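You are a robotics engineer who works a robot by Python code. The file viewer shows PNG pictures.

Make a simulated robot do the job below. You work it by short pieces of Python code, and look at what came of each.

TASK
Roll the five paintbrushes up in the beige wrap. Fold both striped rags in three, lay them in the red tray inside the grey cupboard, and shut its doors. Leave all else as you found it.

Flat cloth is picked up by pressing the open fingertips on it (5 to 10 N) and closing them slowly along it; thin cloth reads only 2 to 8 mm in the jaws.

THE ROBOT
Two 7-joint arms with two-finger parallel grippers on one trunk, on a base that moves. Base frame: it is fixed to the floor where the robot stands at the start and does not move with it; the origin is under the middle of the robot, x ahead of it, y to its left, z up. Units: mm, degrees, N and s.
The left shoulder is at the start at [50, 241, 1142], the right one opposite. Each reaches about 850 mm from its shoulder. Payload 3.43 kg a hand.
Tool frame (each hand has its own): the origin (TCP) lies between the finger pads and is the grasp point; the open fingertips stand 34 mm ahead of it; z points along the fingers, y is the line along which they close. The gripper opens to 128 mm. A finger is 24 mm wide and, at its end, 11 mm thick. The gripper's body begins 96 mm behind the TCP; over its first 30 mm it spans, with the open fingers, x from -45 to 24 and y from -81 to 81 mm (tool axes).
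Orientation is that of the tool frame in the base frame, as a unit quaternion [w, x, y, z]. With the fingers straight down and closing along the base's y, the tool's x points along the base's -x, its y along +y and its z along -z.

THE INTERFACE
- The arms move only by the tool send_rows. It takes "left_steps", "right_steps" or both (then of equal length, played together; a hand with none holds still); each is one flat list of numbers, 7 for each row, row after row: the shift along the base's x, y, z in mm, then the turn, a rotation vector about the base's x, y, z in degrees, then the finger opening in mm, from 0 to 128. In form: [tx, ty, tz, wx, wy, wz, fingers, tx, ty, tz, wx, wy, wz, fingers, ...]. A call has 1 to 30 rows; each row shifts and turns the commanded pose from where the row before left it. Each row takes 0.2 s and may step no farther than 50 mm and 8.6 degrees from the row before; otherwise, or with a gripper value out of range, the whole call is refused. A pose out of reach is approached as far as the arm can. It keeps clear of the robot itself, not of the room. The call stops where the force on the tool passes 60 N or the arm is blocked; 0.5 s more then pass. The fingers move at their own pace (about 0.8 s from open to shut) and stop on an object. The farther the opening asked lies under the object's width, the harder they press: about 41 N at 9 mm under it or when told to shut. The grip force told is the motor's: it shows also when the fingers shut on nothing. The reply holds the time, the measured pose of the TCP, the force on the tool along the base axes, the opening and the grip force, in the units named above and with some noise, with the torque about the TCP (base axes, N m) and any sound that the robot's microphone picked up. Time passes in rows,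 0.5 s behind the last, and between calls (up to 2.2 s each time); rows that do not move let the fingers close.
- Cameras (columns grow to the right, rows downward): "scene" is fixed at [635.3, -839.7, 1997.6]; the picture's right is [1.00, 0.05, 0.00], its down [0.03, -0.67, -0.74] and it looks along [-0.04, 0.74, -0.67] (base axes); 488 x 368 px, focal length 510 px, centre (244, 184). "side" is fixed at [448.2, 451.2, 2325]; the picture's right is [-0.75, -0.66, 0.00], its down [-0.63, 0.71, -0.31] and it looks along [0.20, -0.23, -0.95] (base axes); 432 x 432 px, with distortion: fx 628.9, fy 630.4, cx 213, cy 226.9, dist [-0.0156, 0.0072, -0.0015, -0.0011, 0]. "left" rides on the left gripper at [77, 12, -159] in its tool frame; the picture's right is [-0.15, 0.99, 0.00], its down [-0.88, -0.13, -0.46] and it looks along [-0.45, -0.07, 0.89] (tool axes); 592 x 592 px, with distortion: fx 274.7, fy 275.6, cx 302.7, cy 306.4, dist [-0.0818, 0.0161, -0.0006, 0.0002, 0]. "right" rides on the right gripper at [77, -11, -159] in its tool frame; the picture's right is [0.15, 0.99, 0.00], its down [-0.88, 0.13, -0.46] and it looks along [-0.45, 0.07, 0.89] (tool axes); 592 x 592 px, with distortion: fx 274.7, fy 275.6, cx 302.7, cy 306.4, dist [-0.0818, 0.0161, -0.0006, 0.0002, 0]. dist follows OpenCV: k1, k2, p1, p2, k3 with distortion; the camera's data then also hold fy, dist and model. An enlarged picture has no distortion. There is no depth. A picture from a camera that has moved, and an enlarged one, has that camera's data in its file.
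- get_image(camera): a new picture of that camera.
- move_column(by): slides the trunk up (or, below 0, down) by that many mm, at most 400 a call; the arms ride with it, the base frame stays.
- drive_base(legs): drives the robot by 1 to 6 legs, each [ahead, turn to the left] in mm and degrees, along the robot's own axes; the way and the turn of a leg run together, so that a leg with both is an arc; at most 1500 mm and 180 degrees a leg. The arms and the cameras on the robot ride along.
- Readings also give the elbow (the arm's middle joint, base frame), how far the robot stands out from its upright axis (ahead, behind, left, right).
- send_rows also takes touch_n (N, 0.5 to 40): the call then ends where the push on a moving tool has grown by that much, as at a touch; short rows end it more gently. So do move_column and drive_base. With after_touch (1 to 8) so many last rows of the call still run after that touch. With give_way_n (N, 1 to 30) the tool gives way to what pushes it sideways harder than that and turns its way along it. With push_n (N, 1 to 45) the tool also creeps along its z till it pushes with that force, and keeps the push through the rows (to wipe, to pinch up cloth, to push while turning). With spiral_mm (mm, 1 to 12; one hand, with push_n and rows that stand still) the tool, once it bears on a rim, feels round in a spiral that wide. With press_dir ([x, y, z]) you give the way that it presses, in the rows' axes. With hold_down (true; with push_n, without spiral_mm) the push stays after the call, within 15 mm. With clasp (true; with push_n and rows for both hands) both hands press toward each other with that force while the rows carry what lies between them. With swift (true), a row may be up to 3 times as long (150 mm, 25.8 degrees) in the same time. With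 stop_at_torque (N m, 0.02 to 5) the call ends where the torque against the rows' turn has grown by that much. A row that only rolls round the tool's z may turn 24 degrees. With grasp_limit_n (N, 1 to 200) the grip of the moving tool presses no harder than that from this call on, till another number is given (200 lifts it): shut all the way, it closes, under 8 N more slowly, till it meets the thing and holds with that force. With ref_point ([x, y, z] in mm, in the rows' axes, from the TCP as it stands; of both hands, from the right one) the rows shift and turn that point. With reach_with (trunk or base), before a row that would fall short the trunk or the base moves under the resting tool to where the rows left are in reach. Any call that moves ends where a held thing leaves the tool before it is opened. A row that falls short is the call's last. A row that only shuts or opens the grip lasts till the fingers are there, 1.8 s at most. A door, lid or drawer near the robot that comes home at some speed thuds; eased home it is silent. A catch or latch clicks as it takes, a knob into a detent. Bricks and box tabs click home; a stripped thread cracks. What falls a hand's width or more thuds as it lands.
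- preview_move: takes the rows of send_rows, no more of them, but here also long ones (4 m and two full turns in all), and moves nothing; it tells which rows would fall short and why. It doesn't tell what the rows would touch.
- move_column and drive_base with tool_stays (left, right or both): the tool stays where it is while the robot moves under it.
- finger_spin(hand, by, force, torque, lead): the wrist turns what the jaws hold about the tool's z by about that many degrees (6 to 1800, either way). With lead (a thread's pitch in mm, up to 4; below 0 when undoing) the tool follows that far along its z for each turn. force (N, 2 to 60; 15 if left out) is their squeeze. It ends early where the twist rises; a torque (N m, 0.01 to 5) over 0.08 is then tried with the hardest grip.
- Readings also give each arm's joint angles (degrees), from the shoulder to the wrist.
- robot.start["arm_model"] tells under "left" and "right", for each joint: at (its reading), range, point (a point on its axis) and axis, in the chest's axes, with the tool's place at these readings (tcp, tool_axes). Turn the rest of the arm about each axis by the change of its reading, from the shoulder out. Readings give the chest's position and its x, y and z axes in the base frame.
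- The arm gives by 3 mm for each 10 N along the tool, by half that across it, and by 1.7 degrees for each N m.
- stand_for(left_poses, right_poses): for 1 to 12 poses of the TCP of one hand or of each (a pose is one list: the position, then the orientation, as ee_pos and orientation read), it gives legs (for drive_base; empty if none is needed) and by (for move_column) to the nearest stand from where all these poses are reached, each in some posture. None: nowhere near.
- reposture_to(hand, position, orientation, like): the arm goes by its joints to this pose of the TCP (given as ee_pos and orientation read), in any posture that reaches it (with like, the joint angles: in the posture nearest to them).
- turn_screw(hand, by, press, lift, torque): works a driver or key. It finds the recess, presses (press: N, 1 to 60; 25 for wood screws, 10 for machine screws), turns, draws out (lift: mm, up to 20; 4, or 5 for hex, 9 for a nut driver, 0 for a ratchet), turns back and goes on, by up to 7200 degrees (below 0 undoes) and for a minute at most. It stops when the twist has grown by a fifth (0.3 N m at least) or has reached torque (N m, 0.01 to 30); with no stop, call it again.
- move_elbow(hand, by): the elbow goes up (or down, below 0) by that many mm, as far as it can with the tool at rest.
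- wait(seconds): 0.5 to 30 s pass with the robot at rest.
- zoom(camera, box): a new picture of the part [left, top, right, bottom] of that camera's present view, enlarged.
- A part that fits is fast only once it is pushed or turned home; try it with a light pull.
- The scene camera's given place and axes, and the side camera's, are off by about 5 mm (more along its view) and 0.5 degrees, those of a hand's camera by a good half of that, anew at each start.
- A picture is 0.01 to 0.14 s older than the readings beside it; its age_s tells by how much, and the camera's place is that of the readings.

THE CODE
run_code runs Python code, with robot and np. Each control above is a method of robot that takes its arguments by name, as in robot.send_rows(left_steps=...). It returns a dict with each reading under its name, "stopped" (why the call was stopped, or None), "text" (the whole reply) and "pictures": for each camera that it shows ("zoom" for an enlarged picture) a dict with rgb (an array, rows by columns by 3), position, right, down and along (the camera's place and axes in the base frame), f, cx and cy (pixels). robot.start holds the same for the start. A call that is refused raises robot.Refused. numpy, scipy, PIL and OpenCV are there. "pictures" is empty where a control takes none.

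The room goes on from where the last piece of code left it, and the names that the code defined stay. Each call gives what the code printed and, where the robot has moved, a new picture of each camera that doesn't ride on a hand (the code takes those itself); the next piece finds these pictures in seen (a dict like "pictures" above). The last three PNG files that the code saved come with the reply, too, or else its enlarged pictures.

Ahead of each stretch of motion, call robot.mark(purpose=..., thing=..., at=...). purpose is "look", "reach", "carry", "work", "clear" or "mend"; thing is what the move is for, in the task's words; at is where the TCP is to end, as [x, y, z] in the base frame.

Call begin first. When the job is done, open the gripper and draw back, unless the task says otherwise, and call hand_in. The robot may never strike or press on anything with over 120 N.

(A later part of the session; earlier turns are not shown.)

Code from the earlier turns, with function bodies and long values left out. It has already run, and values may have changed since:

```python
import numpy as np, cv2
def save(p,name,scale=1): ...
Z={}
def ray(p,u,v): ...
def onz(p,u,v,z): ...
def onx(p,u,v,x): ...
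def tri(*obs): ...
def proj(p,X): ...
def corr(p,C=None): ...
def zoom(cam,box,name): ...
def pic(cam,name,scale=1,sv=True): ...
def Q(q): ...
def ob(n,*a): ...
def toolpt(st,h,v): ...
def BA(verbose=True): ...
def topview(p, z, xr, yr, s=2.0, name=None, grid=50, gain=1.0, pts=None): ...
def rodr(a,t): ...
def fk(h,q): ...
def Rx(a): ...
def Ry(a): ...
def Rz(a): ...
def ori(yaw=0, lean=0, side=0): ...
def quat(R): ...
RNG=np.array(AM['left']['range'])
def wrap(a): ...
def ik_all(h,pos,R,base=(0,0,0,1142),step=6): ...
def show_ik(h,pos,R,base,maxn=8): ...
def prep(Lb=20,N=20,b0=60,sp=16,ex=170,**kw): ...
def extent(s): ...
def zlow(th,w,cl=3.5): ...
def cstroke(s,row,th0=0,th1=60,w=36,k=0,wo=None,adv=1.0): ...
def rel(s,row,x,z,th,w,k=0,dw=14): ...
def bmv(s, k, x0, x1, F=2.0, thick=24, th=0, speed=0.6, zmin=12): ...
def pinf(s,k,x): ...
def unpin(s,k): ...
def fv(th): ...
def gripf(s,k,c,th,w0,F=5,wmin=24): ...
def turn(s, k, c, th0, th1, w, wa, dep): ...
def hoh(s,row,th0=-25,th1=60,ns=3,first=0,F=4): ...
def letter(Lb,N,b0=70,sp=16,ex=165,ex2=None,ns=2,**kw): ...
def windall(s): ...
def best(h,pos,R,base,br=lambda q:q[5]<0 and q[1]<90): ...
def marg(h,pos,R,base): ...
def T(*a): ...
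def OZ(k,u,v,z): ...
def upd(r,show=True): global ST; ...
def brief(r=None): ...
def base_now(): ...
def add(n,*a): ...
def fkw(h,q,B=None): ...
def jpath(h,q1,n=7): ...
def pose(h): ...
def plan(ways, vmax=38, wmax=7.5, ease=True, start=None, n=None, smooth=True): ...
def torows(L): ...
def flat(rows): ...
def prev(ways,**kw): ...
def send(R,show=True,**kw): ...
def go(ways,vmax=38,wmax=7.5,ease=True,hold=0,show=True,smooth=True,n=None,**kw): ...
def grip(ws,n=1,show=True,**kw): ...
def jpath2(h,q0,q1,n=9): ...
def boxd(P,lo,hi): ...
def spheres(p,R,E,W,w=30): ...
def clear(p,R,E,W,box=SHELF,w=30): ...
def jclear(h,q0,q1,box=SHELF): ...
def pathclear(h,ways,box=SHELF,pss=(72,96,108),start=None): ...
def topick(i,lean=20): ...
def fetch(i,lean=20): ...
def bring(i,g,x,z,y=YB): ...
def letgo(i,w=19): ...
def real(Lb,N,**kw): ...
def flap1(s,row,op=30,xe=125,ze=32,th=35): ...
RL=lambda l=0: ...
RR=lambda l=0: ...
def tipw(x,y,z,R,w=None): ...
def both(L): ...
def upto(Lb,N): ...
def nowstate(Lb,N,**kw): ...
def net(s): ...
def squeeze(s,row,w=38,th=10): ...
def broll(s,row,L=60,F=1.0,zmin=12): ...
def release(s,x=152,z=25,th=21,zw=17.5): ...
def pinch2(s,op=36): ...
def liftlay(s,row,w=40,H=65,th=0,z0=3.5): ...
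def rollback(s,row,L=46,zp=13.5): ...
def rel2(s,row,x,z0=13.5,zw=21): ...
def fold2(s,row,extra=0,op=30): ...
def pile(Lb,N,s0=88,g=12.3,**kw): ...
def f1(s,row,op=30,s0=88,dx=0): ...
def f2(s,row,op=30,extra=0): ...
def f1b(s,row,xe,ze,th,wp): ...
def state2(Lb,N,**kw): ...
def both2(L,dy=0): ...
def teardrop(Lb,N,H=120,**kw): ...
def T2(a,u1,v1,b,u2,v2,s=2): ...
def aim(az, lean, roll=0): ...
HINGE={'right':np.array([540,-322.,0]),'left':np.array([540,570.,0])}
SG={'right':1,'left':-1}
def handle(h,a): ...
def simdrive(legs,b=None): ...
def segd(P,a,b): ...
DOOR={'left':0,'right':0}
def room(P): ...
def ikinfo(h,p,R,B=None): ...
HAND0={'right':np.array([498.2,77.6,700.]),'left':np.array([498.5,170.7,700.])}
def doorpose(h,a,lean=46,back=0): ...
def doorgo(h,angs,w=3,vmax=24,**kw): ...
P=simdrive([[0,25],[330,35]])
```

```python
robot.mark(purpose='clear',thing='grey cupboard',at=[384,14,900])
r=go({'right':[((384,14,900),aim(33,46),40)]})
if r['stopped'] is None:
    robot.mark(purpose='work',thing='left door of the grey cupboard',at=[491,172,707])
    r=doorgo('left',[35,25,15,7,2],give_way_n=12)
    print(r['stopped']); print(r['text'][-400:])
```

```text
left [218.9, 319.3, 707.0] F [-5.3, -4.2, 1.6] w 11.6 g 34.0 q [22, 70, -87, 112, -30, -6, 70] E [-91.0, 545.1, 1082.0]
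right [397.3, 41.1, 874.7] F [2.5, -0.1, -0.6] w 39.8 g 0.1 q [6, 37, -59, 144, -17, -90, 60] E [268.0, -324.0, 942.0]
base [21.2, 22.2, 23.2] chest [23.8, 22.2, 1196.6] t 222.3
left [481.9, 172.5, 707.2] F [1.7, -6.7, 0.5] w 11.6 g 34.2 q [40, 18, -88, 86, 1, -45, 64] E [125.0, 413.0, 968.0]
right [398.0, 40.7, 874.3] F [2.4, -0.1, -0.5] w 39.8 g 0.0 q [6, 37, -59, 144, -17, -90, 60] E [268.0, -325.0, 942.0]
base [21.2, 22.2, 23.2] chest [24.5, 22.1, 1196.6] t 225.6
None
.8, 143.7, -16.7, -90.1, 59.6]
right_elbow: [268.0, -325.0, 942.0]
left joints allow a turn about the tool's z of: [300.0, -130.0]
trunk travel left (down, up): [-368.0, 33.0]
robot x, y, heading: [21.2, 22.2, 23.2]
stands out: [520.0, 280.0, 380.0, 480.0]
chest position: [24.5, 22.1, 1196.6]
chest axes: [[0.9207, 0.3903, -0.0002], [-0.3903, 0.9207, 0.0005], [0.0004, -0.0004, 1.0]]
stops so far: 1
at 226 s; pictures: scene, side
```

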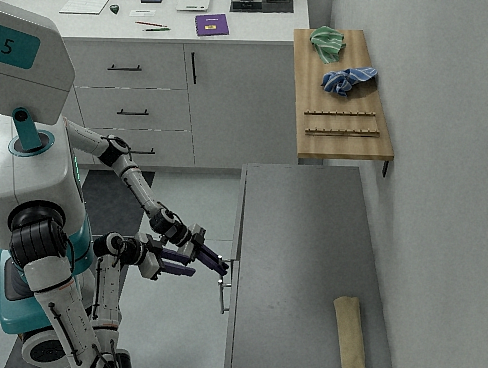

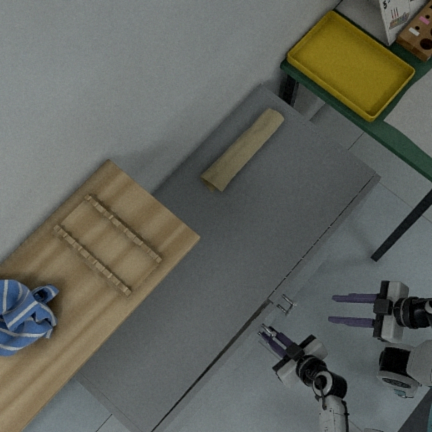

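```python
robot.mark(purpose='work',thing='left door of the grey cupboard',at=[492,172,707])
r=send({'left':[[4,-0.4,0,0,0,0,3],[3,-0.3,0,0,0,0,3],[3,-0.3,0,0,0,0,3],[2,0,0,0,0,0,3],[2,0,0,0,0,0,3]]},touch_n=8)
print(r['stopped']); print(r['text'][:600])
```

```text
left [491.4, 171.4, 707.2] F [-8.4, -5.8, 1.1] w 11.6 g 33.9 q [41, 17, -88, 84, 2, -44, 64] E [132.0, 407.0, 969.0]
right [397.2, 40.8, 874.6] F [2.2, -0.1, -0.6] w 39.8 g 0.1 q [6, 37, -59, 144, -17, -90, 60] E [268.0, -325.0, 942.0]
base [21.1, 22.2, 23.2] chest [23.4, 22.1, 1196.7] t 226.9
None
t: 226.9
left_ee_pos: [491.4, 171.4, 707.2]
left_orientation: [0.386, 0.073, 0.919, -0.032]
left_wrist_force: [-8.4, -5.8, 1.1]
left_moment: [-0.04, -0.3, 0.36]
left_width: 11.6
left_grip_force: 33.9
left_joint angles: [41.1, 16.9, -88.2, 83.6, 2.0, -44.3, 63.6]
left_elbow: [132.0, 407.0, 969.0]
right_ee_pos: [397.2, 40.8, 874.6]
right_orientation: [0.386, -0.223, 0.89, 0.095]
right_wrist_force: [2.2, -0.1, -0.6]
right_moment: [0.02, 0.26, 0.08]
right_width: 39.8
right_grip_force: 0.1
right_joint angles: [6.4, 37.1, -58.8, 143.7, -16.8, -90.0, 59.6]
right_elbow: [268.0, -325.0, 942.0]
left joi
at 227 s; pictures: scene, side
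```

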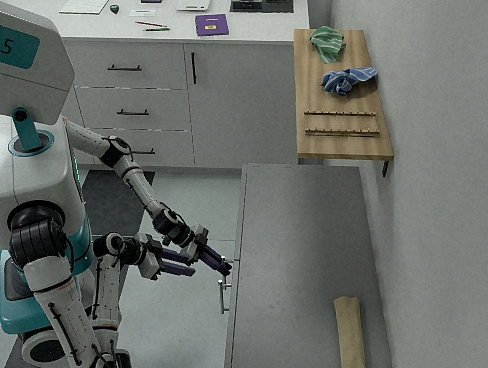

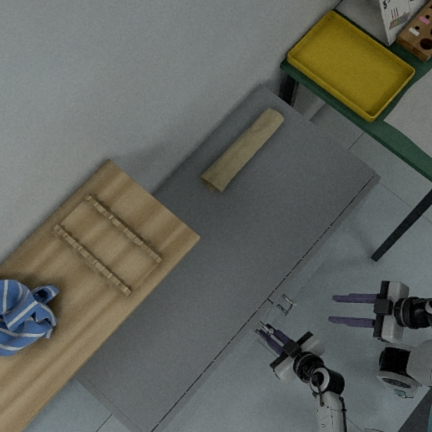

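```python
DOOR['left']=0
def dp(h,a,lean=46,rel=None,z=700):
    az=np.interp(a,[0,30,60,90],[8,27,40,44]) if rel is None else rel
    R=aim(SG[h]*(a-az) if False else SG[h]*az,lean)
    p=handle(h,a)-R[:,2]*10; p[2]+=z-700
    return p,R
print(dp('right',60)[0],doorpose('right',60)[0],np.round(dp('right',60)[1][:,2],2))
for B in [(155,315,-25,1196),(155,315,-40,1196),(155,315,-55,1196),(155,315,-40,1100),(155,315,-25,1100)]:
    print(B)
    for a,az in [(0,-5),(15,0),(30,5),(45,10),(60,15),(70,22),(80,30),(90,40)]:
        p,R=dp('right',a,46,az)
        b=best('right',p,R,B)
        print('  ',a,np.round(p), None if b is None else (np.round(b['q']).astype(int).tolist(),int(b['m']),np.round(b['E']).tolist()))
```

```text
[ 167.5 -163.   706.9] [ 167.5 -163.   706.9] [ 0.6  0.5 -0.7]
(155, 315, -25, 1196)
   0 [491.  78. 707.] ([-10, 17, -37, 107, -13, -46, 27], 36, [31.0, 21.0, 898.0])
   15 [389.  53. 707.] ([-37, 4, -8, 118, 16, -38, -26], 25, [-63.0, 132.0, 937.0])
   30 [297.   3. 707.] ([-41, 53, -25, 120, -21, -19, 50], 23, [-106.0, -98.0, 1039.0])
   45 [221. -70. 707.] ([-30, 82, -51, 113, -93, -26, 138], 31, [-48.0, -193.0, 1138.0])
   60 [ 166. -160.  707.] ([-32, 9, 51, 96, 77, -84, -96], 31, [-66.0, 82.0, 933.0])
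   70 [ 144. -227.  707.] ([-32, 28, 45, 77, 89, -83, -104], 32, [-87.0, -14.0, 963.0])
   80 [ 133. -297.  707.] ([-27, 57, 10, 49, 125, -76, -124], 38, [-64.0, -138.0, 1040.0])
   90 [ 135. -368.  707.] None
(155, 315, -40, 1196)
   0 [491.  78. 707.] ([30, 23, -85, 98, -7, -50, 62], 46, [86.0, -78.0, 944.0])
   15 [389.  53. 707.] ([-23, 11, -24, 112, 15, -43, -21], 32, [-71.0, 125.0, 906.0])
   30 [297.   3. 707.] ([-34, 9, -1, 117, 44, -50, -56], 27, [-111.0, 160.0, 931.0])
   45 [221. -70. 707.] ([-31, 61, -21, 110, 84, -15, -56], 33, [-184.0, -65.0, 1052.0])
   60 [ 166. -160.  707.] ([-24, 23, 27, 94, 78, -75, -88], 39, [-123.0, 62.0, 933.0])
   70 [ 144. -227.  707.] ([-19, 50, 5, 75, 106, -66, -100], 47, [-149.0, -57.0, 1003.0])
   80 [ 133. -297.  707.] ([14, 58, -30, 43, 123, -76, -120], 39, [-81.0, -136.0, 1031.0])
   90 [ 135. -368.  707.] None
(155, 315, -55, 1196)
   0 [491.  78. 707.] ([36, 10, -91, 87, 2, -43, 51], 33, [60.0, -33.0, 946.0])
   15 [389.  53. 707.] ([-2, 18, -48, 104, 16, -43, -8], 40, [-79.0, 84.0, 897.0])
   30 [297.   3. 707.] ([-19, 13, -16, 110, 42, -55, -53], 34, [-112.0, 167.0, 903.0])
   45 [221. -70. 707.] ([-17, 18, 0, 104, 61, -67, -71], 39, [-132.0, 134.0, 909.0])
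   60 [ 166. -160.  707.] ([-3, 45, -16, 87, 92, -57, -82], 57, [-186.0, 7.0, 972.0])
   70 [ 144. -227.  707.] ([19, 51, -37, 65, 110, -63, -100], 51, [-157.0, -64.0, 1006.0])
   80 [ 133. -297.  707.] None
   90 [ 135. -368.  707.] None
(155, 315, -40, 1100)
   0 [491.  78. 707.] ([0, 7, -43, 114, -3, -64, 10], 29, [33.0, 73.0, 790.0])
   15 [389.  53. 707.] ([-27, -5, -16, 130, 13, -65, -34], 14, [-36.0, 202.0, 817.0])
   30 [297.   3. 707.] ([-32, -11, 12, 135, 37, -79, -62], 8, [-37.0, 236.0, 832.0])
   45 [221. -70. 707.] ([-22, -7, 37, 128, 54, -97, -75], 15, [-24.0, 184.0, 808.0])
   60 [ 166. -160.  707.] ([-31, 31, 32, 110, 84, -78, -73], 33, [-162.0, 47.0, 868.0])
   70 [ 144. -227.  707.] ([-29, 52, 23, 91, 103, -73, -86], 37, [-177.0, -45.0, 928.0])
   80 [ 133. -297.  707.] ([-3, 69, -11, 65, 123, -76, -106], 39, [-136.0, -131.0, 983.0])
   90 [ 135. -368.  707.] None
(155, 315, -25, 1100)
   0 [491.  78. 707.] ([-19, -2, -22, 124, -7, -61, -2], 19, [31.0, 124.0, 801.0])
   15 [389.  53. 707.] ([-40, -13, -2, 137, 16, -59, -39], 6, [-34.0, 214.0, 856.0])
   30 [297.   3. 707.] ([-45, -17, 26, 140, 48, -71, -65], 4, [-45.0, 233.0, 875.0])
   45 [221. -70. 707.] ([138, 74, 133, 131, -84, -41, 138], 13, [22.0, -223.0, 1143.0])
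   60 [ 166. -160.  707.] ([-41, 13, 55, 112, 85, -86, -81], 24, [-108.0, 75.0, 868.0])
   70 [ 144. -227.  707.] ([-40, 30, 54, 94, 94, -88, -91], 25, [-117.0, -9.0, 892.0])
   80 [ 133. -297.  707.] ([-37, 49, 44, 70, 106, -89, -105], 26, [-99.0, -102.0, 939.0])
   90 [ 135. -368.  707.] ([14, 72, -43, 23, 144, -95, -135], 20, [13.0, -206.0, 999.0])
at 227 s; pictures: none, as the robot has not moved
```

```python
def dtop(a,y0=0,lean=0,z=746,up=0):
    R=Rz(a)@ori(y0,0)
    p=handle('right',a).copy(); p[2]=z+up
    return p,R
print(np.round(ori(0,0),2),np.round(ori(30,0),2), np.round(Rz(30),2))
for B in [(155,315,-25,1196),(155,315,-40,1196),(155,315,-55,1196)]:
  for y0 in (0,180):
    print(B,y0)
    for a in [0,25,50,75,90,100]:
        p,R=dtop(a,y0)
        b=best('right',p,R,B)
        print('  ',a,np.round(p), None if b is None else (np.round(b['q']).astype(int).tolist(),int(b['m']),np.round(b['E']).tolist()))
print(RNG)
```

```text
[[-1.  0.  0.]
 [ 0.  1.  0.]
 [ 0.  0. -1.]] [[-0.9 -0.5  0. ]
 [-0.5  0.9  0. ]
 [ 0.   0.  -1. ]] [[ 0.9 -0.5  0. ]
 [ 0.5  0.9  0. ]
 [ 0.   0.   1. ]]
(155, 315, -25, 1196) 0
   0 [498.  78. 746.] ([69, 22, -103, 92, 69, -71, 51], 43, [305.0, -128.0, 1086.0])
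   25 [333.  22. 746.] ([20, 46, -58, 124, 40, -92, 13], 20, [89.0, -153.0, 986.0])
   50 [207. -97. 746.] ([-31, 24, 13, 130, 28, -101, -69], 14, [-72.0, 10.0, 944.0])
   75 [ 143. -259.  746.] ([-38, 47, 29, 106, 54, -84, -107], 28, [-101.0, -89.0, 1025.0])
   90 [ 140. -364.  746.] ([-28, 63, 18, 81, 68, -75, -132], 37, [-62.0, -159.0, 1069.0])
   100 [ 154. -433.  746.] ([71, 28, 116, 58, -83, -67, 144], 27, [255.0, -175.0, 1099.0])
(155, 315, -25, 1196) 180
   0 [498.  78. 746.] ([69, 22, -103, 92, 69, -71, -129], 42, [305.0, -128.0, 1086.0])
   25 [333.  22. 746.] ([51, 51, -94, 124, 50, -77, -152], 20, [148.0, -201.0, 1062.0])
   50 [207. -97. 746.] ([-31, 24, 13, 130, 28, -101, 111], 14, [-72.0, 10.0, 944.0])
   75 [ 143. -259.  746.] ([-38, 47, 29, 106, 54, -84, 73], 28, [-101.0, -89.0, 1025.0])
   90 [ 140. -364.  746.] ([-28, 63, 18, 81, 68, -75, 48], 37, [-62.0, -159.0, 1069.0])
   100 [ 154. -433.  746.] ([29, 79, -61, 58, 99, -59, 28], 55, [11.0, -217.0, 1135.0])
(155, 315, -40, 1196) 0
   0 [498.  78. 746.] ([60, 3, -90, 75, 61, -81, 34], 26, [244.0, -73.0, 1039.0])
   25 [333.  22. 746.] ([55, 34, -94, 113, 54, -80, 17], 31, [105.0, -164.0, 1043.0])
   50 [207. -97. 746.] ([4, 53, -34, 121, 45, -89, -45], 22, [-93.0, -107.0, 1003.0])
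   75 [ 143. -259.  746.] ([21, 73, -49, 98, 69, -67, -93], 45, [-112.0, -158.0, 1105.0])
   90 [ 140. -364.  746.] ([61, 69, -91, 71, 89, -60, -127], 44, [-55.0, -191.0, 1132.0])
   100 [ 154. -433.  746.] ([57, 55, -76, 42, 87, -68, -155], 17, [10.0, -195.0, 1096.0])
(155, 315, -40, 1196) 180
   0 [498.  78. 746.] ([63, 3, -95, 75, 65, -78, -144], 26, [251.0, -78.0, 1054.0])
   25 [333.  22. 746.] ([82, 26, -125, 113, 66, -59, -149], 22, [177.0, -175.0, 1146.0])
   50 [207. -97. 746.] ([4, 53, -34, 121, 45, -89, 135], 22, [-93.0, -107.0, 1003.0])
   75 [ 143. -259.  746.] ([21, 73, -49, 98, 69, -67, 87], 45, [-112.0, -158.0, 1105.0])
   90 [ 140. -364.  746.] ([61, 69, -91, 71, 89, -60, 53], 54, [-55.0, -191.0, 1132.0])
   100 [ 154. -433.  746.] ([48, 52, -51, 42, 71, -74, 24], 40, [9.0, -184.0, 1070.0])
(155, 315, -55, 1196) 0
   0 [498.  78. 746.] ([58, -16, -90, 56, 59, -81, 20], 6, [215.0, -5.0, 1040.0])
   25 [333.  22. 746.] ([65, 16, -103, 100, 62, -76, 10], 39, [86.0, -128.0, 1065.0])
   50 [207. -97. 746.] ([55, 46, -88, 109, 58, -76, -39], 34, [-79.0, -138.0, 1064.0])
   75 [ 143. -259.  746.] ([63, 54, -90, 85, 75, -67, -95], 47, [-107.0, -146.0, 1104.0])
   90 [ 140. -364.  746.] ([70, 42, -97, 52, 90, -65, -134], 38, [-42.0, -161.0, 1109.0])
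   100 [ 154. -433.  746.] None
(155, 315, -55, 1196) 180
   0 [498.  78. 746.] ([58, -16, -90, 56, 59, -81, -160], 6, [215.0, -5.0, 1040.0])
   25 [333.  22. 746.] ([90, 4, -132, 100, 81, -49, -160], 11, [159.0, -122.0, 1180.0])
   50 [207. -97. 746.] ([48, 46, -80, 109, 56, -80, 139], 33, [-86.0, -125.0, 1044.0])
   75 [ 143. -259.  746.] ([63, 54, -90, 85, 75, -67, 85], 47, [-107.0, -146.0, 1104.0])
   90 [ 140. -364.  746.] ([70, 42, -97, 52, 90, -65, 46], 50, [-42.0, -161.0, 1109.0])
   100 [ 154. -433.  746.] None
[[ -66.  170.]
 [ -23.  147.]
 [-147.  147.]
 [   2.  144.]
 [-164.  164.]
 [-115.  115.]
 [-172.  172.]]
at 227 s; pictures: none, as the robot has not moved
```

```python
from scipy.optimize import least_squares
def solve_arc(t0,target,b=None):
    f=lambda x: simdrive([[0,t0],[x[0],x[1]]])[-1][:2]-np.array(target)
    s=least_squares(f,[330,40]); return s.x
for t0 in [0,10,15,20]:
    x=solve_arc(t0,(160,318)); P=simdrive([[0,t0],list(x)]); print(t0,np.round(x,1),np.round(P[-1],1),room(P))
p,R=pose('left')
b=base_now(); print(b)
def rel2w(v,b=None):
    b=base_now() if b is None else b
    return Rz(b[2])@np.array([v[0],v[1],0.])+np.array([b[0],b[1],v[2]])
tgt=rel2w((420,170,960)); print(tgt)
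prev({'left':[(p-R[:,2]*70,R,40),(tgt,aim(15,46),40)]})
```

```text
0 [357.4  83.3] [160.  318.  106.5] {'box': 305, 'cupboard': 384, 'leg': 582, 'left': 366, 'right': 378}
10 [344.   63.3] [160.  318.   96.5] {'box': 304, 'cupboard': 393, 'leg': 588, 'left': 375, 'right': 392}
15 [338.9  53.3] [160.  318.   91.5] {'box': 297, 'cupboard': 394, 'leg': 589, 'left': 377, 'right': 398}
20 [334.7  43.3] [160.  318.   86.5] {'box': 289, 'cupboard': 395, 'leg': 589, 'left': 377, 'right': 404}
(21.1, 22.2, 23.2, 1196.7)
[340.2 343.9 960. ]
preview 11 rows: left hand would fall short: row 10, 11 (row 10: joint 4 at its end (1 is at the shoulder); short by 11.0 mm and 1.0 degrees; the last pose is in reach with the trunk moved by -200.0 mm; with reach_with the robot looks for a place from which the rows are in reach)
at 227 s; pictures: scene, side
```

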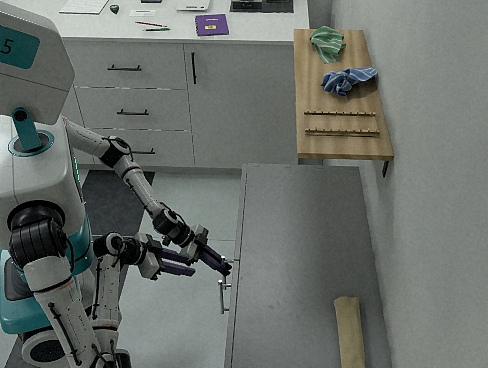

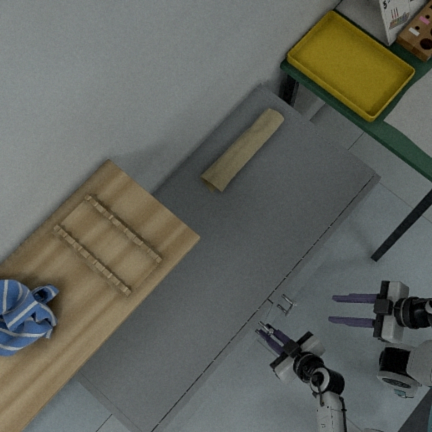

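```python
p,R=pose('left')
tgt=rel2w((450,230,925)); print(tgt)
W={'left':[(p-R[:,2]*70,R,40),(tgt,aim(18,36),40)]}
robot.mark(purpose='clear',thing='left door of the grey cupboard',at=[float(v) for v in tgt])
grip({'left':40},1,show=False)
r=go(W)
if r['stopped'] is None and np.linalg.norm(pose('left')[0]-tgt)<25:
    robot.mark(purpose='reach',thing='right door of the grey cupboard',at=[498,78,746])
    r=robot.drive_base(legs=[[0,10],[344,63.3],[0,-133]]); upd(r); print(r['stopped'])
```

```text
[344.1 410.9 925. ]
left [346.4, 413.6, 925.1] F [-1.9, -0.9, 0.1] w 39.4 g 0.0 q [51, 64, -66, 134, 38, -76, 64] E [-17.0, 562.0, 1107.0]
right [397.7, 40.8, 874.3] F [2.4, -0.2, 0.7] w 39.8 g 0.1 q [6, 37, -59, 144, -17, -90, 60] E [268.0, -325.0, 942.0]
base [21.2, 22.2, 23.2] chest [24.1, 22.4, 1196.4] t 230.8
left [659.3, 251.1, 924.9] F [-1.0, 2.3, 0.8] w 39.4 g 0.0 q [51, 64, -66, 134, 38, -76, 64] E [593.0, 637.0, 1107.0]
right [369.9, 10.7, 874.1] F [0.4, -3.0, -0.1] w 39.8 g 0.1 q [6, 37, -59, 144, -17, -90, 60] E [-9.0, -73.0, 941.9]
base [154.5, 316.1, -35.1] chest [156.8, 317.8, 1196.4] t 240.1
None
at 240 s; pictures: scene, side
```

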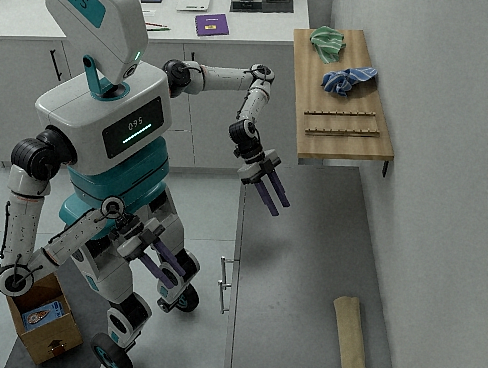

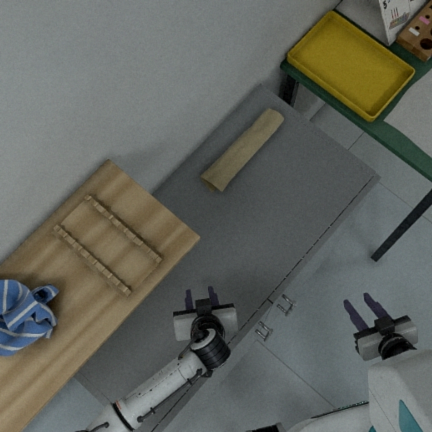

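```python
W={'right':[((470,65,845),ori(-5,12),40),((498.2,77.6,805),ori(0,0),40)]}
prev(W)
for a in [0,20,40,60,80,90,100]:
    p,R=dtop(a); print(a,ikinfo('right',p,R))
robot.mark(purpose='reach',thing='right door of the grey cupboard',at=[498,78,746])
r=go(W)
pic('right','h1',1)
print(proj(corr(Z['h1']),np.array([498.2,77.6,753.])))
```

```text
preview 9 rows: every row is in reach
0 (72, [59, 10, -88, 81, 60, -82, 38], 'm', 32, 'W', [498, 78, 982], 'E', [254, -89, 1036])
20 (78, [56, 33, -94, 111, 55, -80, 27], 'm', 32, 'W', [364, 39, 982], 'E', [151, -163, 1044])
40 (54, [2, 45, -35, 125, 37, -95, -27], 'm', 19, 'W', [251, -43, 982], 'E', [-44, -96, 969])
60 (66, [-19, 51, -2, 118, 46, -89, -72], 'm', 25, 'W', [173, -158, 982], 'E', [-117, -81, 1003])
80 (102, [7, 78, -36, 93, 75, -63, -103], 'm', 50, 'W', [139, -294, 982], 'E', [-96, -171, 1124])
90 (114, [61, 76, -95, 75, 92, -56, -127], 'm', 45, 'W', [140, -364, 982], 'E', [-47, -199, 1149])
100 (102, [53, 64, -76, 48, 91, -65, -153], 'm', 19, 'W', [154, -433, 982], 'E', [5, -203, 1108])
left [659.4, 251.5, 924.8] F [-0.7, 1.8, 1.2] w 39.4 g 0.0 q [51, 64, -66, 134, 38, -76, 64] E [592.0, 638.0, 1107.0]
right [497.1, 77.8, 805.2] F [0.8, -0.5, 1.2] w 39.8 g 0.2 q [39, 3, -54, 88, 34, -108, 23] E [226.0, -26.0, 962.0]
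base [154.5, 316.1, -35.0] chest [156.8, 317.8, 1196.4] t 243.1
[[303.9 275.5]]
at 243 s; pictures: scene, side, h1.png
```

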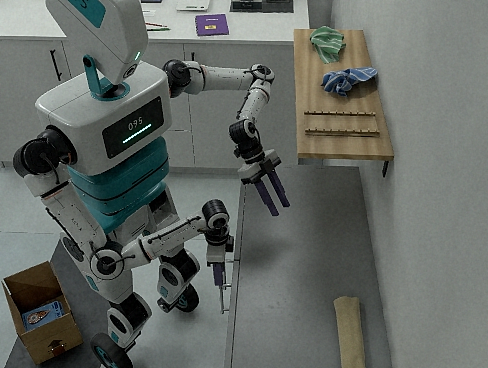

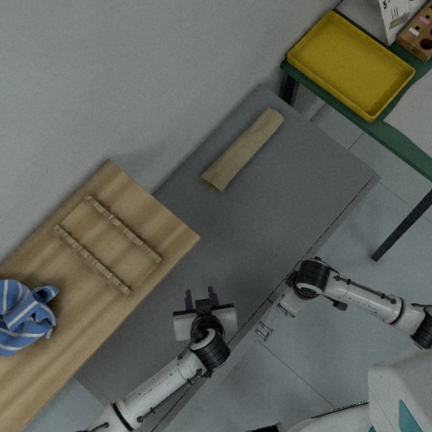

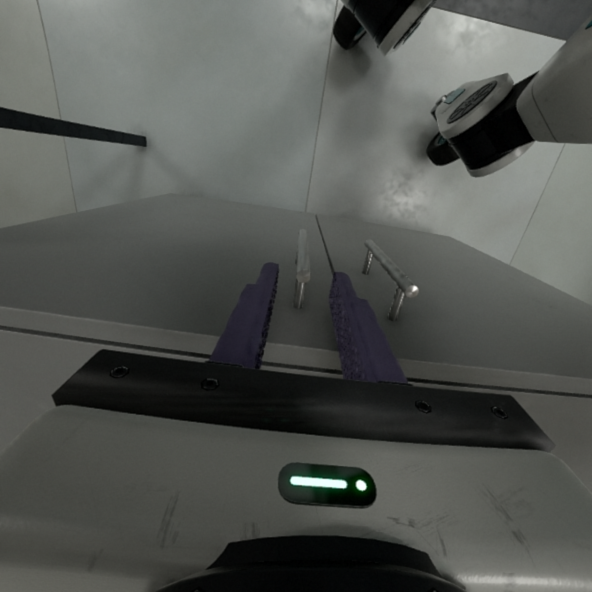

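```python
robot.mark(purpose='reach',thing='right door of the grey cupboard',at=[498,78,744])
r=go({'right':[((498.5,77.6,744),ori(0,0),34)]})
if r['stopped'] is None:
    r=grip({'right':3},1)
    Wd={'right':[dtop(a,z=744)+(3,) for a in [3,10,20,30,40,50,60,70,80,88]]}
    prev(Wd)
```

```text
left [659.4, 251.4, 924.9] F [-0.8, 1.7, 1.2] w 39.4 g 0.0 q [51, 64, -66, 134, 38, -76, 64] E [592.0, 638.0, 1107.0]
right [498.5, 77.8, 743.7] F [0.0, -1.1, 0.9] w 33.7 g 0.1 q [36, 3, -56, 81, 31, -99, 21] E [215.0, -18.0, 950.0]
base [154.5, 316.1, -35.0] chest [156.8, 317.7, 1196.4] t 244.1
left [659.4, 251.4, 924.8] F [-0.6, 1.9, 1.2] w 39.4 g 0.1 q [51, 64, -66, 134, 38, -76, 64] E [592.0, 638.0, 1107.0]
right [498.4, 77.4, 743.5] F [0.7, -1.3, 1.6] w 11.9 g 33.6 q [36, 3, -57, 81, 31, -99, 21] E [215.0, -18.0, 950.0]
base [154.5, 316.1, -35.0] chest [156.8, 317.7, 1196.4] t 244.8
preview 18 rows: every row is in reach
at 245 s; pictures: scene, side
```

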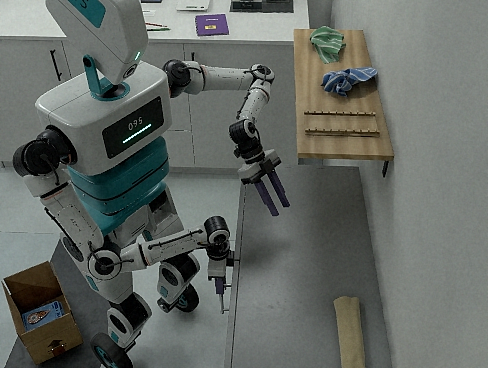

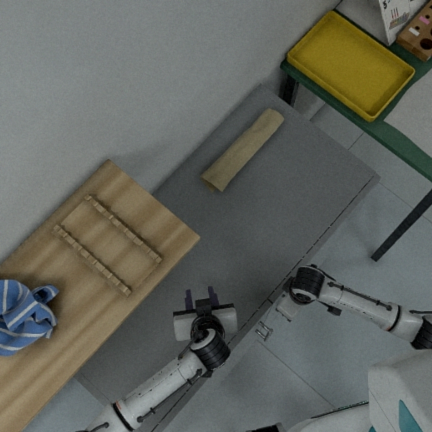

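```python
HINGE['right']=np.array([535.,-322,0]); HINGE['left']=np.array([535.,570,0])
print(handle('right',0),handle('right',90))
robot.mark(purpose='work',thing='right door of the grey cupboard',at=[135,-359,744])
Wd={'right':[dtop(a,z=743.6)+(3,) for a in [3,10,20,30,40,50,60,70]]}
r=go(Wd,vmax=26,give_way_n=12)
print(r['stopped'],[l for l in r['text'].split('\n') if 'sound' in l or 'gave' in l or 'short' in l]); print(dtop(70)[0])
```

```text
[498.2  77.6 700. ] [ 135.4 -358.8  700. ]
left [659.4, 251.4, 924.8] F [-1.3, 1.8, 0.4] w 39.4 g 0.2 q [51, 64, -66, 134, 38, -76, 64] E [592.0, 638.0, 1107.0]
right [146.6, -220.6, 744.2] F [-2.0, 1.6, 4.9] w 11.9 g 34.2 q [15, 84, -53, 108, 70, -56, -78] E [-96.0, -174.0, 1151.0]
base [154.6, 316.0, -35.0] chest [156.8, 317.7, 1196.4] t 249.3
None []
[ 146.9 -219.9  746. ]
at 249 s; pictures: scene, side
```

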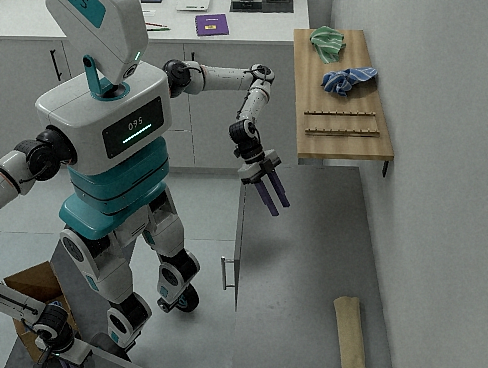

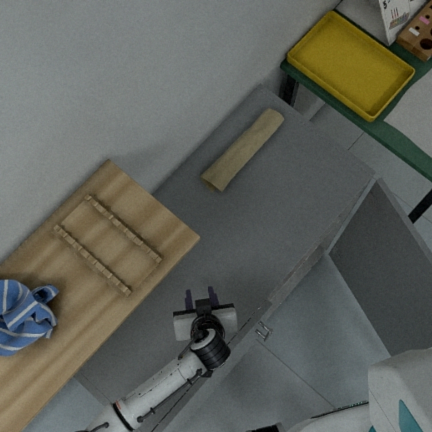

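```python
robot.mark(purpose='work',thing='right door of the grey cupboard',at=[148,-428,744])
r=go({'right':[dtop(a,z=743.8)+(3,) for a in [79,88]]},vmax=26,give_way_n=12,show=False)
if r['stopped'] is None:
    r=go({'right':[dtop(a,z=743.8)+(3,) for a in [94,100]]},vmax=12,touch_n=9)
print(r['stopped']); print(dtop(100)[0])
```

```text
left [659.1, 251.4, 925.0] F [-1.5, 1.7, 0.4] w 39.4 g 0.1 q [51, 64, -66, 134, 38, -76, 64] E [592.0, 638.0, 1107.0]
right [146.4, -427.5, 744.1] F [-3.0, -1.4, 3.1] w 11.9 g 33.6 q [38, 62, -48, 50, 77, -72, -154] E [-6.0, -189.0, 1080.0]
base [154.5, 316.0, -35.0] chest [156.5, 317.7, 1196.4] t 254.6
None
[ 147.9 -427.6  746. ]
at 255 s; pictures: scene, side
```

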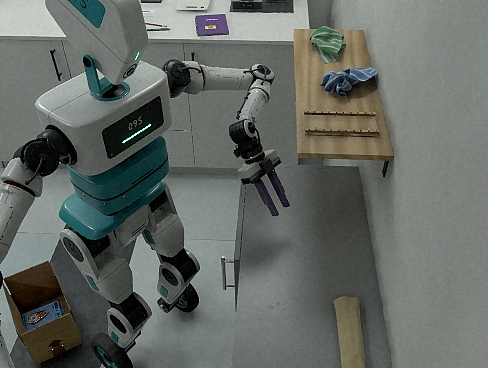

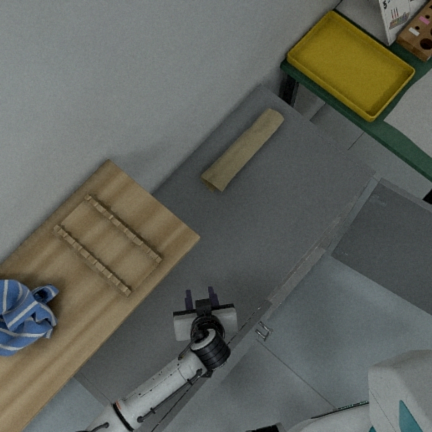

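```python
DOOR['right']=100
p,R=pose('right')
W={'right':[(p+[0,5,70],R,40),((175,-370,862),ori(80,0),40),((300,-230,865),ori(30,15),40),((450,-110,850),ori(-3,38),40)]}
prev(W)
robot.mark(purpose='clear',thing='right door of the grey cupboard',at=[450,-110,850])
grip({'right':40},1,show=False)
r=go(W)
pic('right','t1',1.6)
```

```text
preview 18 rows: every row is in reach
left [659.4, 251.4, 924.9] F [-2.1, 1.9, 0.1] w 39.4 g 0.1 q [51, 64, -66, 134, 38, -76, 64] E [592.0, 638.0, 1106.0]
right [451.8, -110.2, 849.2] F [0.2, -1.8, 0.4] w 39.8 g 0.1 q [27, 51, -44, 116, 46, -60, 18] E [14.0, -159.0, 1018.0]
base [154.5, 316.1, -35.0] chest [156.8, 317.8, 1195.9] t 260.3
at 260 s; pictures: scene, side, t1.png
```

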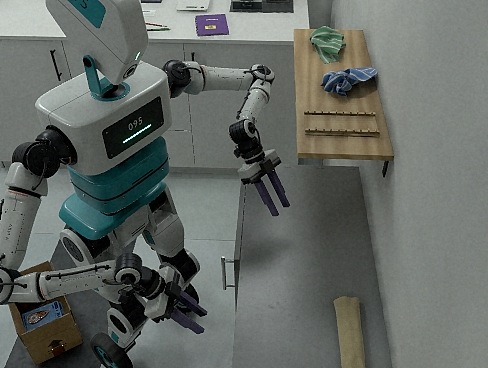

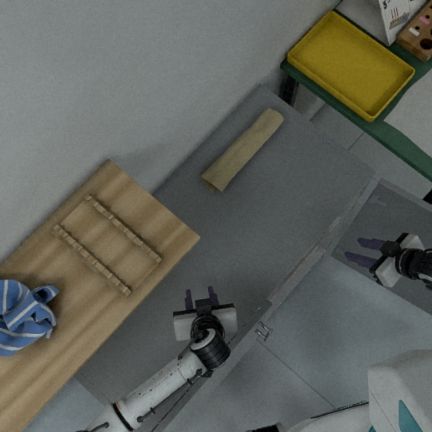

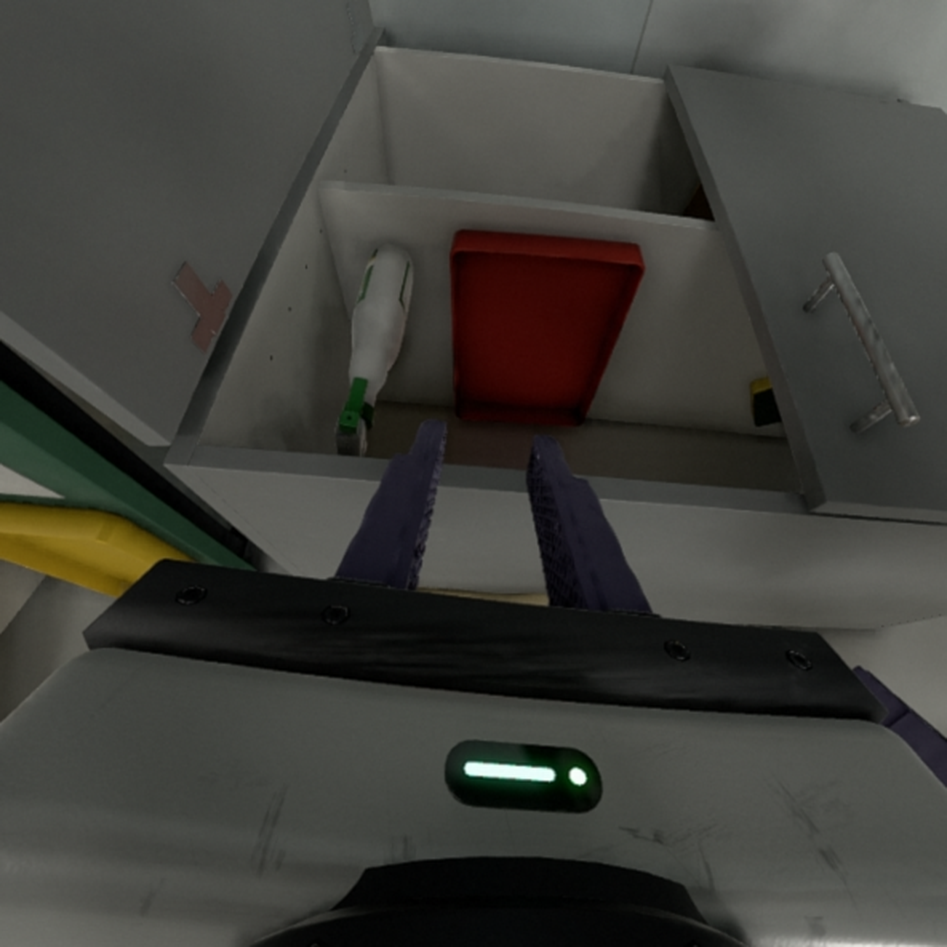

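```python
zoom('right',[190,100,430,300],'t1z')
print(Z['t1z']['rgb'].shape)
im=Z['t1z']['rgb'].astype(float); im=np.clip(255*(im/255)**0.6*1.1,0,255).astype(np.uint8)
from PIL import Image
Image.fromarray(im).resize((im.shape[1]*2,im.shape[0]*2),Image.LANCZOS).save('t1zb.png')
```

```text
(592, 592, 3)
at 260 s; pictures: t1z.png, t1zb.png
```

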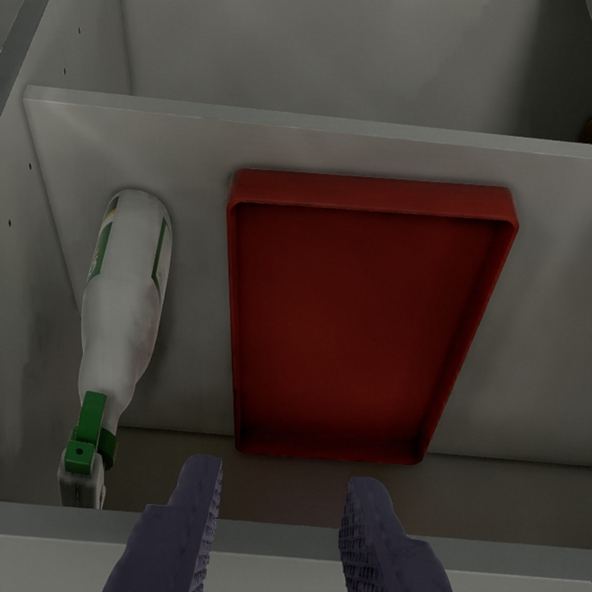

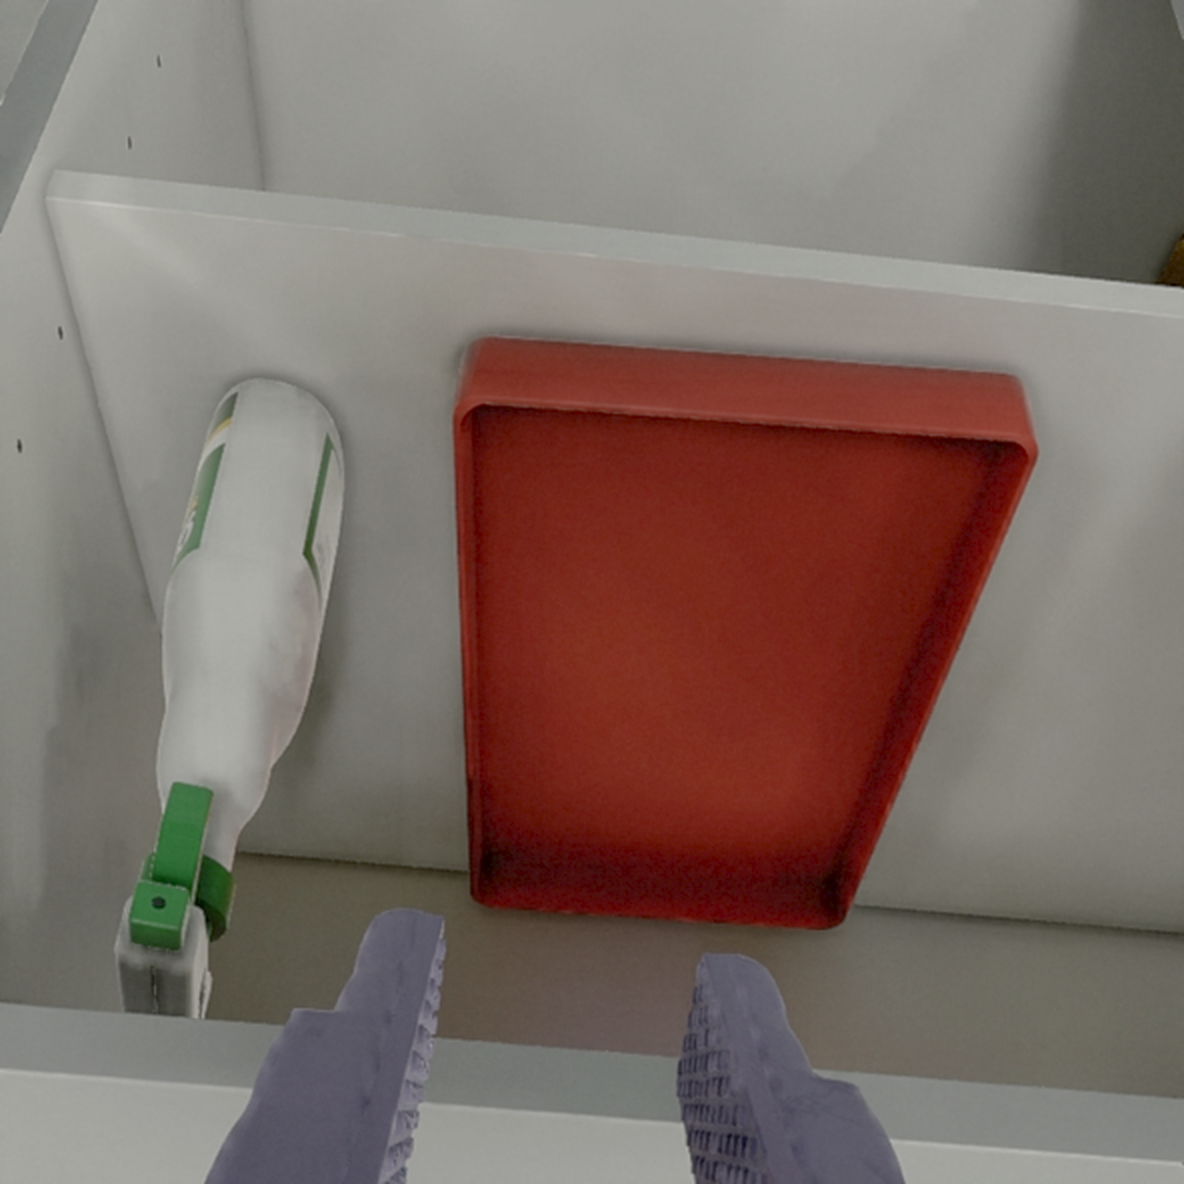

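```python
n='t1z'
for nm,(u,v),z in [('shelf front right',(48,198),445),('shelf front',(1184,316),445),('shelf back',(240,853),445),('shelf back2',(1184,933),445),
   ('tray base FR',(480,337),445),('tray base FL',(1018,376),445),('bottle base front',(265,379),445),('bottle base left',(338,435),445)]:
    print(nm,np.round(OZ(n,u/2,v/2,z),1))
for z in (475,480,485):
    print(z,[np.round(OZ(n,u/2,v/2,z))[:2].tolist() for u,v in [(455,399),(1042,439),(470,905),(843,930)]])
c=corr(Z[n])
for x in (620,640,660,680):
    print('nozzle',np.round(onx(c,159/2,903/2,x)))
print('top edge',[np.round(onx(c,u/2,v/2,555),1) for u,v in [(0,1070),(0,1005),(1000,1146),(1000,1082)]])
```

```text
shelf front right [ 571.9 -308.3  445. ]
shelf front [572.  105.3 445. ]
shelf back [ 944.4 -297.4  445. ]
shelf back2 [942.2 296.8 445. ]
tray base FR [ 606.3 -153.5  445. ]
tray base FL [600.3  54.5 445. ]
bottle base front [ 632.2 -239.4  445. ]
bottle base left [ 653.8 -212.1  445. ]
475 [[612.0, -160.0], [604.0, 62.0], [936.0, -153.0], [929.0, 74.0]]
480 [[608.0, -160.0], [601.0, 60.0], [929.0, -152.0], [922.0, 72.0]]
485 [[605.0, -159.0], [598.0, 58.0], [922.0, -152.0], [915.0, 70.0]]
nozzle [ 620. -228.  709.]
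nozzle [ 640. -235.  695.]
nozzle [ 660. -242.  681.]
nozzle [ 680. -249.  668.]
top edge [array([ 555. , -231.7,  801.1]), array([ 555. , -235.8,  784.5]), array([555. ,  -5.3, 799.9]), array([555. ,  -3.6, 783.1])]
at 260 s; pictures: none, as the robot has not moved
```

```python
TRAY=dict(x=(603,928),y=(-157,66),z=480); BOT=np.array([665,-243.])
zoom('side',[0,265,80,365],'b_side'); zoom('scene',[312,55,387,108],'b_scene')
for n in ['b_side','b_scene']:
    print(n,Z[n]['rgb'].shape,np.round(proj(corr(Z[n]),np.array([[819.2,493.4,1215.5],[857,488,1215],[835,564,1190],[782,526,1159]])),0).tolist())
for az in (25,35,45):
  for roll in (90,-90):
    R=aim(az,68,roll); p=np.array([819.2,493.4,1213])-R[:,2]*8
    print(az,roll,np.round(R[:,0],2),ikinfo('left',p,R))
```

```text
b_side (432, 432, 3) [[222.0, 176.0], [170.0, 108.0], [89.0, 288.0], [261.0, 315.0]]
b_scene (368, 488, 3) [[152.0, 144.0], [237.0, 153.0], [169.0, 114.0], [55.0, 211.0]]
25 90 [ 0.4 -0.9 -0. ] (-18, [52, -2, 20, 126, -51, -96, 82], 'm', 18, 'W', [614, 398, 1304], 'E', [541, 336, 1019])
25 -90 [-0.4  0.9 -0. ] (-18, [52, -2, 20, 126, -51, -96, -98], 'm', 18, 'W', [614, 398, 1304], 'E', [541, 336, 1019])
35 90 [ 0.6 -0.8 -0. ] (-18, [53, -5, 18, 120, -64, -93, 91], 'm', 18, 'W', [634, 364, 1304], 'E', [533, 320, 1024])
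35 -90 [-0.6  0.8 -0. ] (-18, [53, -5, 18, 120, -64, -93, -89], 'm', 18, 'W', [634, 364, 1304], 'E', [533, 320, 1024])
45 90 [ 0.7 -0.7 -0. ] (-12, [53, -2, 13, 112, -72, -96, 102], 'm', 18, 'W', [659, 333, 1304], 'E', [544, 332, 1027])
45 -90 [-0.7  0.7 -0. ] (-12, [53, -2, 13, 112, -72, -96, -78], 'm', 18, 'W', [659, 333, 1304], 'E', [544, 332, 1027])
at 260 s; pictures: b_side.png, b_scene.png
```

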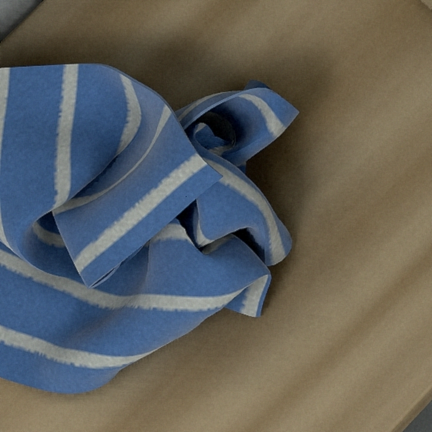

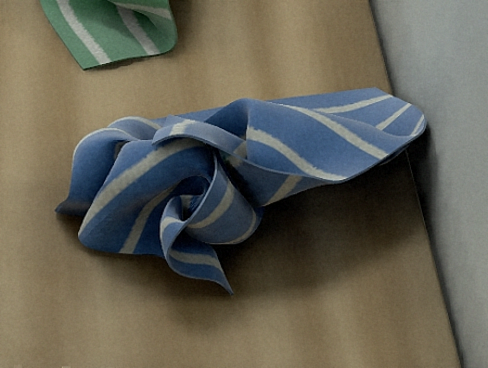

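```python
W={'left':[((635,280,1040),aim(-15,48,-25),40),((640,350,1215),aim(15,66,-65),40),((712,418,1262),aim(35,68,-90),40)]}
print(pose('left')[1].round(2), aim(-40,36).round(2))
prev(W)
print(pathclear('left',W['left']))
for w in W['left']: print(ikinfo('left',np.array(w[0],float),w[1]))
```

```text
[[-0.6  0.6  0.5]
 [ 0.5  0.8 -0.4]
 [-0.6  0.  -0.8]] [[-0.6  0.6  0.5]
 [ 0.5  0.8 -0.4]
 [-0.6  0.  -0.8]]
preview 13 rows: left hand would fall short: row 3, 4 (row 3: joint 4 at its end (1 is at the shoulder); short by 24.0 mm and 4.0 degrees; another posture of the arm reaches the last pose; with reach_with the robot looks for a place from which the rows are in reach)
47.99371901263761
None
(132, [154, 36, -122, 141, 85, -111, 66], 'm', 3, 'W', [432, 294, 1311], 'E', [532, 554, 1425])
(-6, [58, -13, -2, 125, -83, -107, -94], 'm', 7, 'W', [533, 292, 1350], 'E', [511, 275, 1051])
at 260 s; pictures: scene, side
```

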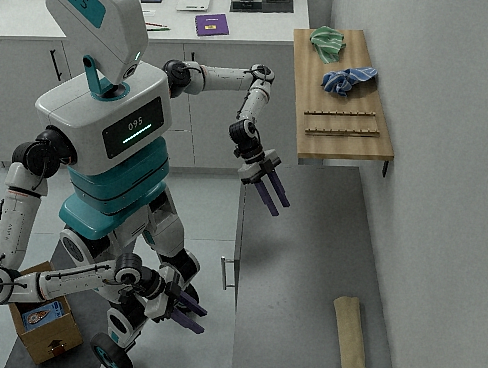

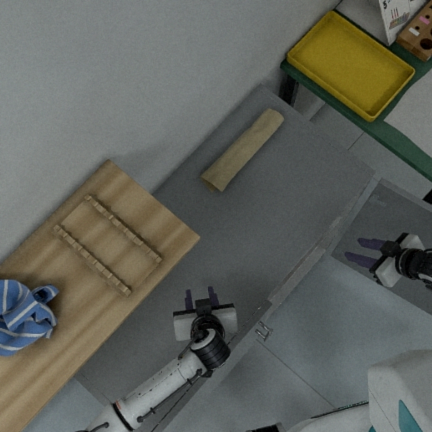

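```python
zoom('scene',[295,18,362,68],'g_scene')
im=Z['g_scene']['rgb']; Image.fromarray(im).resize((im.shape[1]*2,im.shape[0]*2),Image.LANCZOS).save('g_scene2.png')
print(np.round(proj(corr(Z['g_scene']),np.array([[803,657,1161],[848,676,1161],[786,714,1161]]))*2))
print([k for k in Z.keys()])
```

```text
[[435. 671.]
 [631. 634.]
 [346. 545.]]
['z1', 'z2', 'z3', 'z4', 'z5', 'z6', 'z7', 'z8', 'z9', 'z10', 'z11', 'z12', 'z13', 'z14', 'z15', 'a', 'b', 'c', 'l1', 'r1', 's7', 'z20', 'z21', 'l2', 'z22', 'l3', 'l4', 'l5', 'l6', 'l7', 'l8', 'l9', 'r9', 'l10', 'r10', 'la', 'rb', 'l11', 'r11', 'l12', 'r12', 'l13', 'r13', 'l14', 'r14', 'sd15', 'sc15', 'l15', 'r15', 'l16', 'r16', 'l17', 'l18', 'l19', 'r19', 'l20', 'r20', 'l21', 'r21', 'd', 'l22', 'r22', 'l23', 'r23', 'l24', 'r24', 'l25', 'r25', 'bs', 'bd', 'gs', 'l26', 'r26', 'box0', 'r27', 'r28', 'c_scene', 'c_side', 'c_right', 'h1', 't1', 't1z', 'b_side', 'b_scene', 'g_scene']
at 260 s; pictures: g_scene.png, g_scene2.png
```

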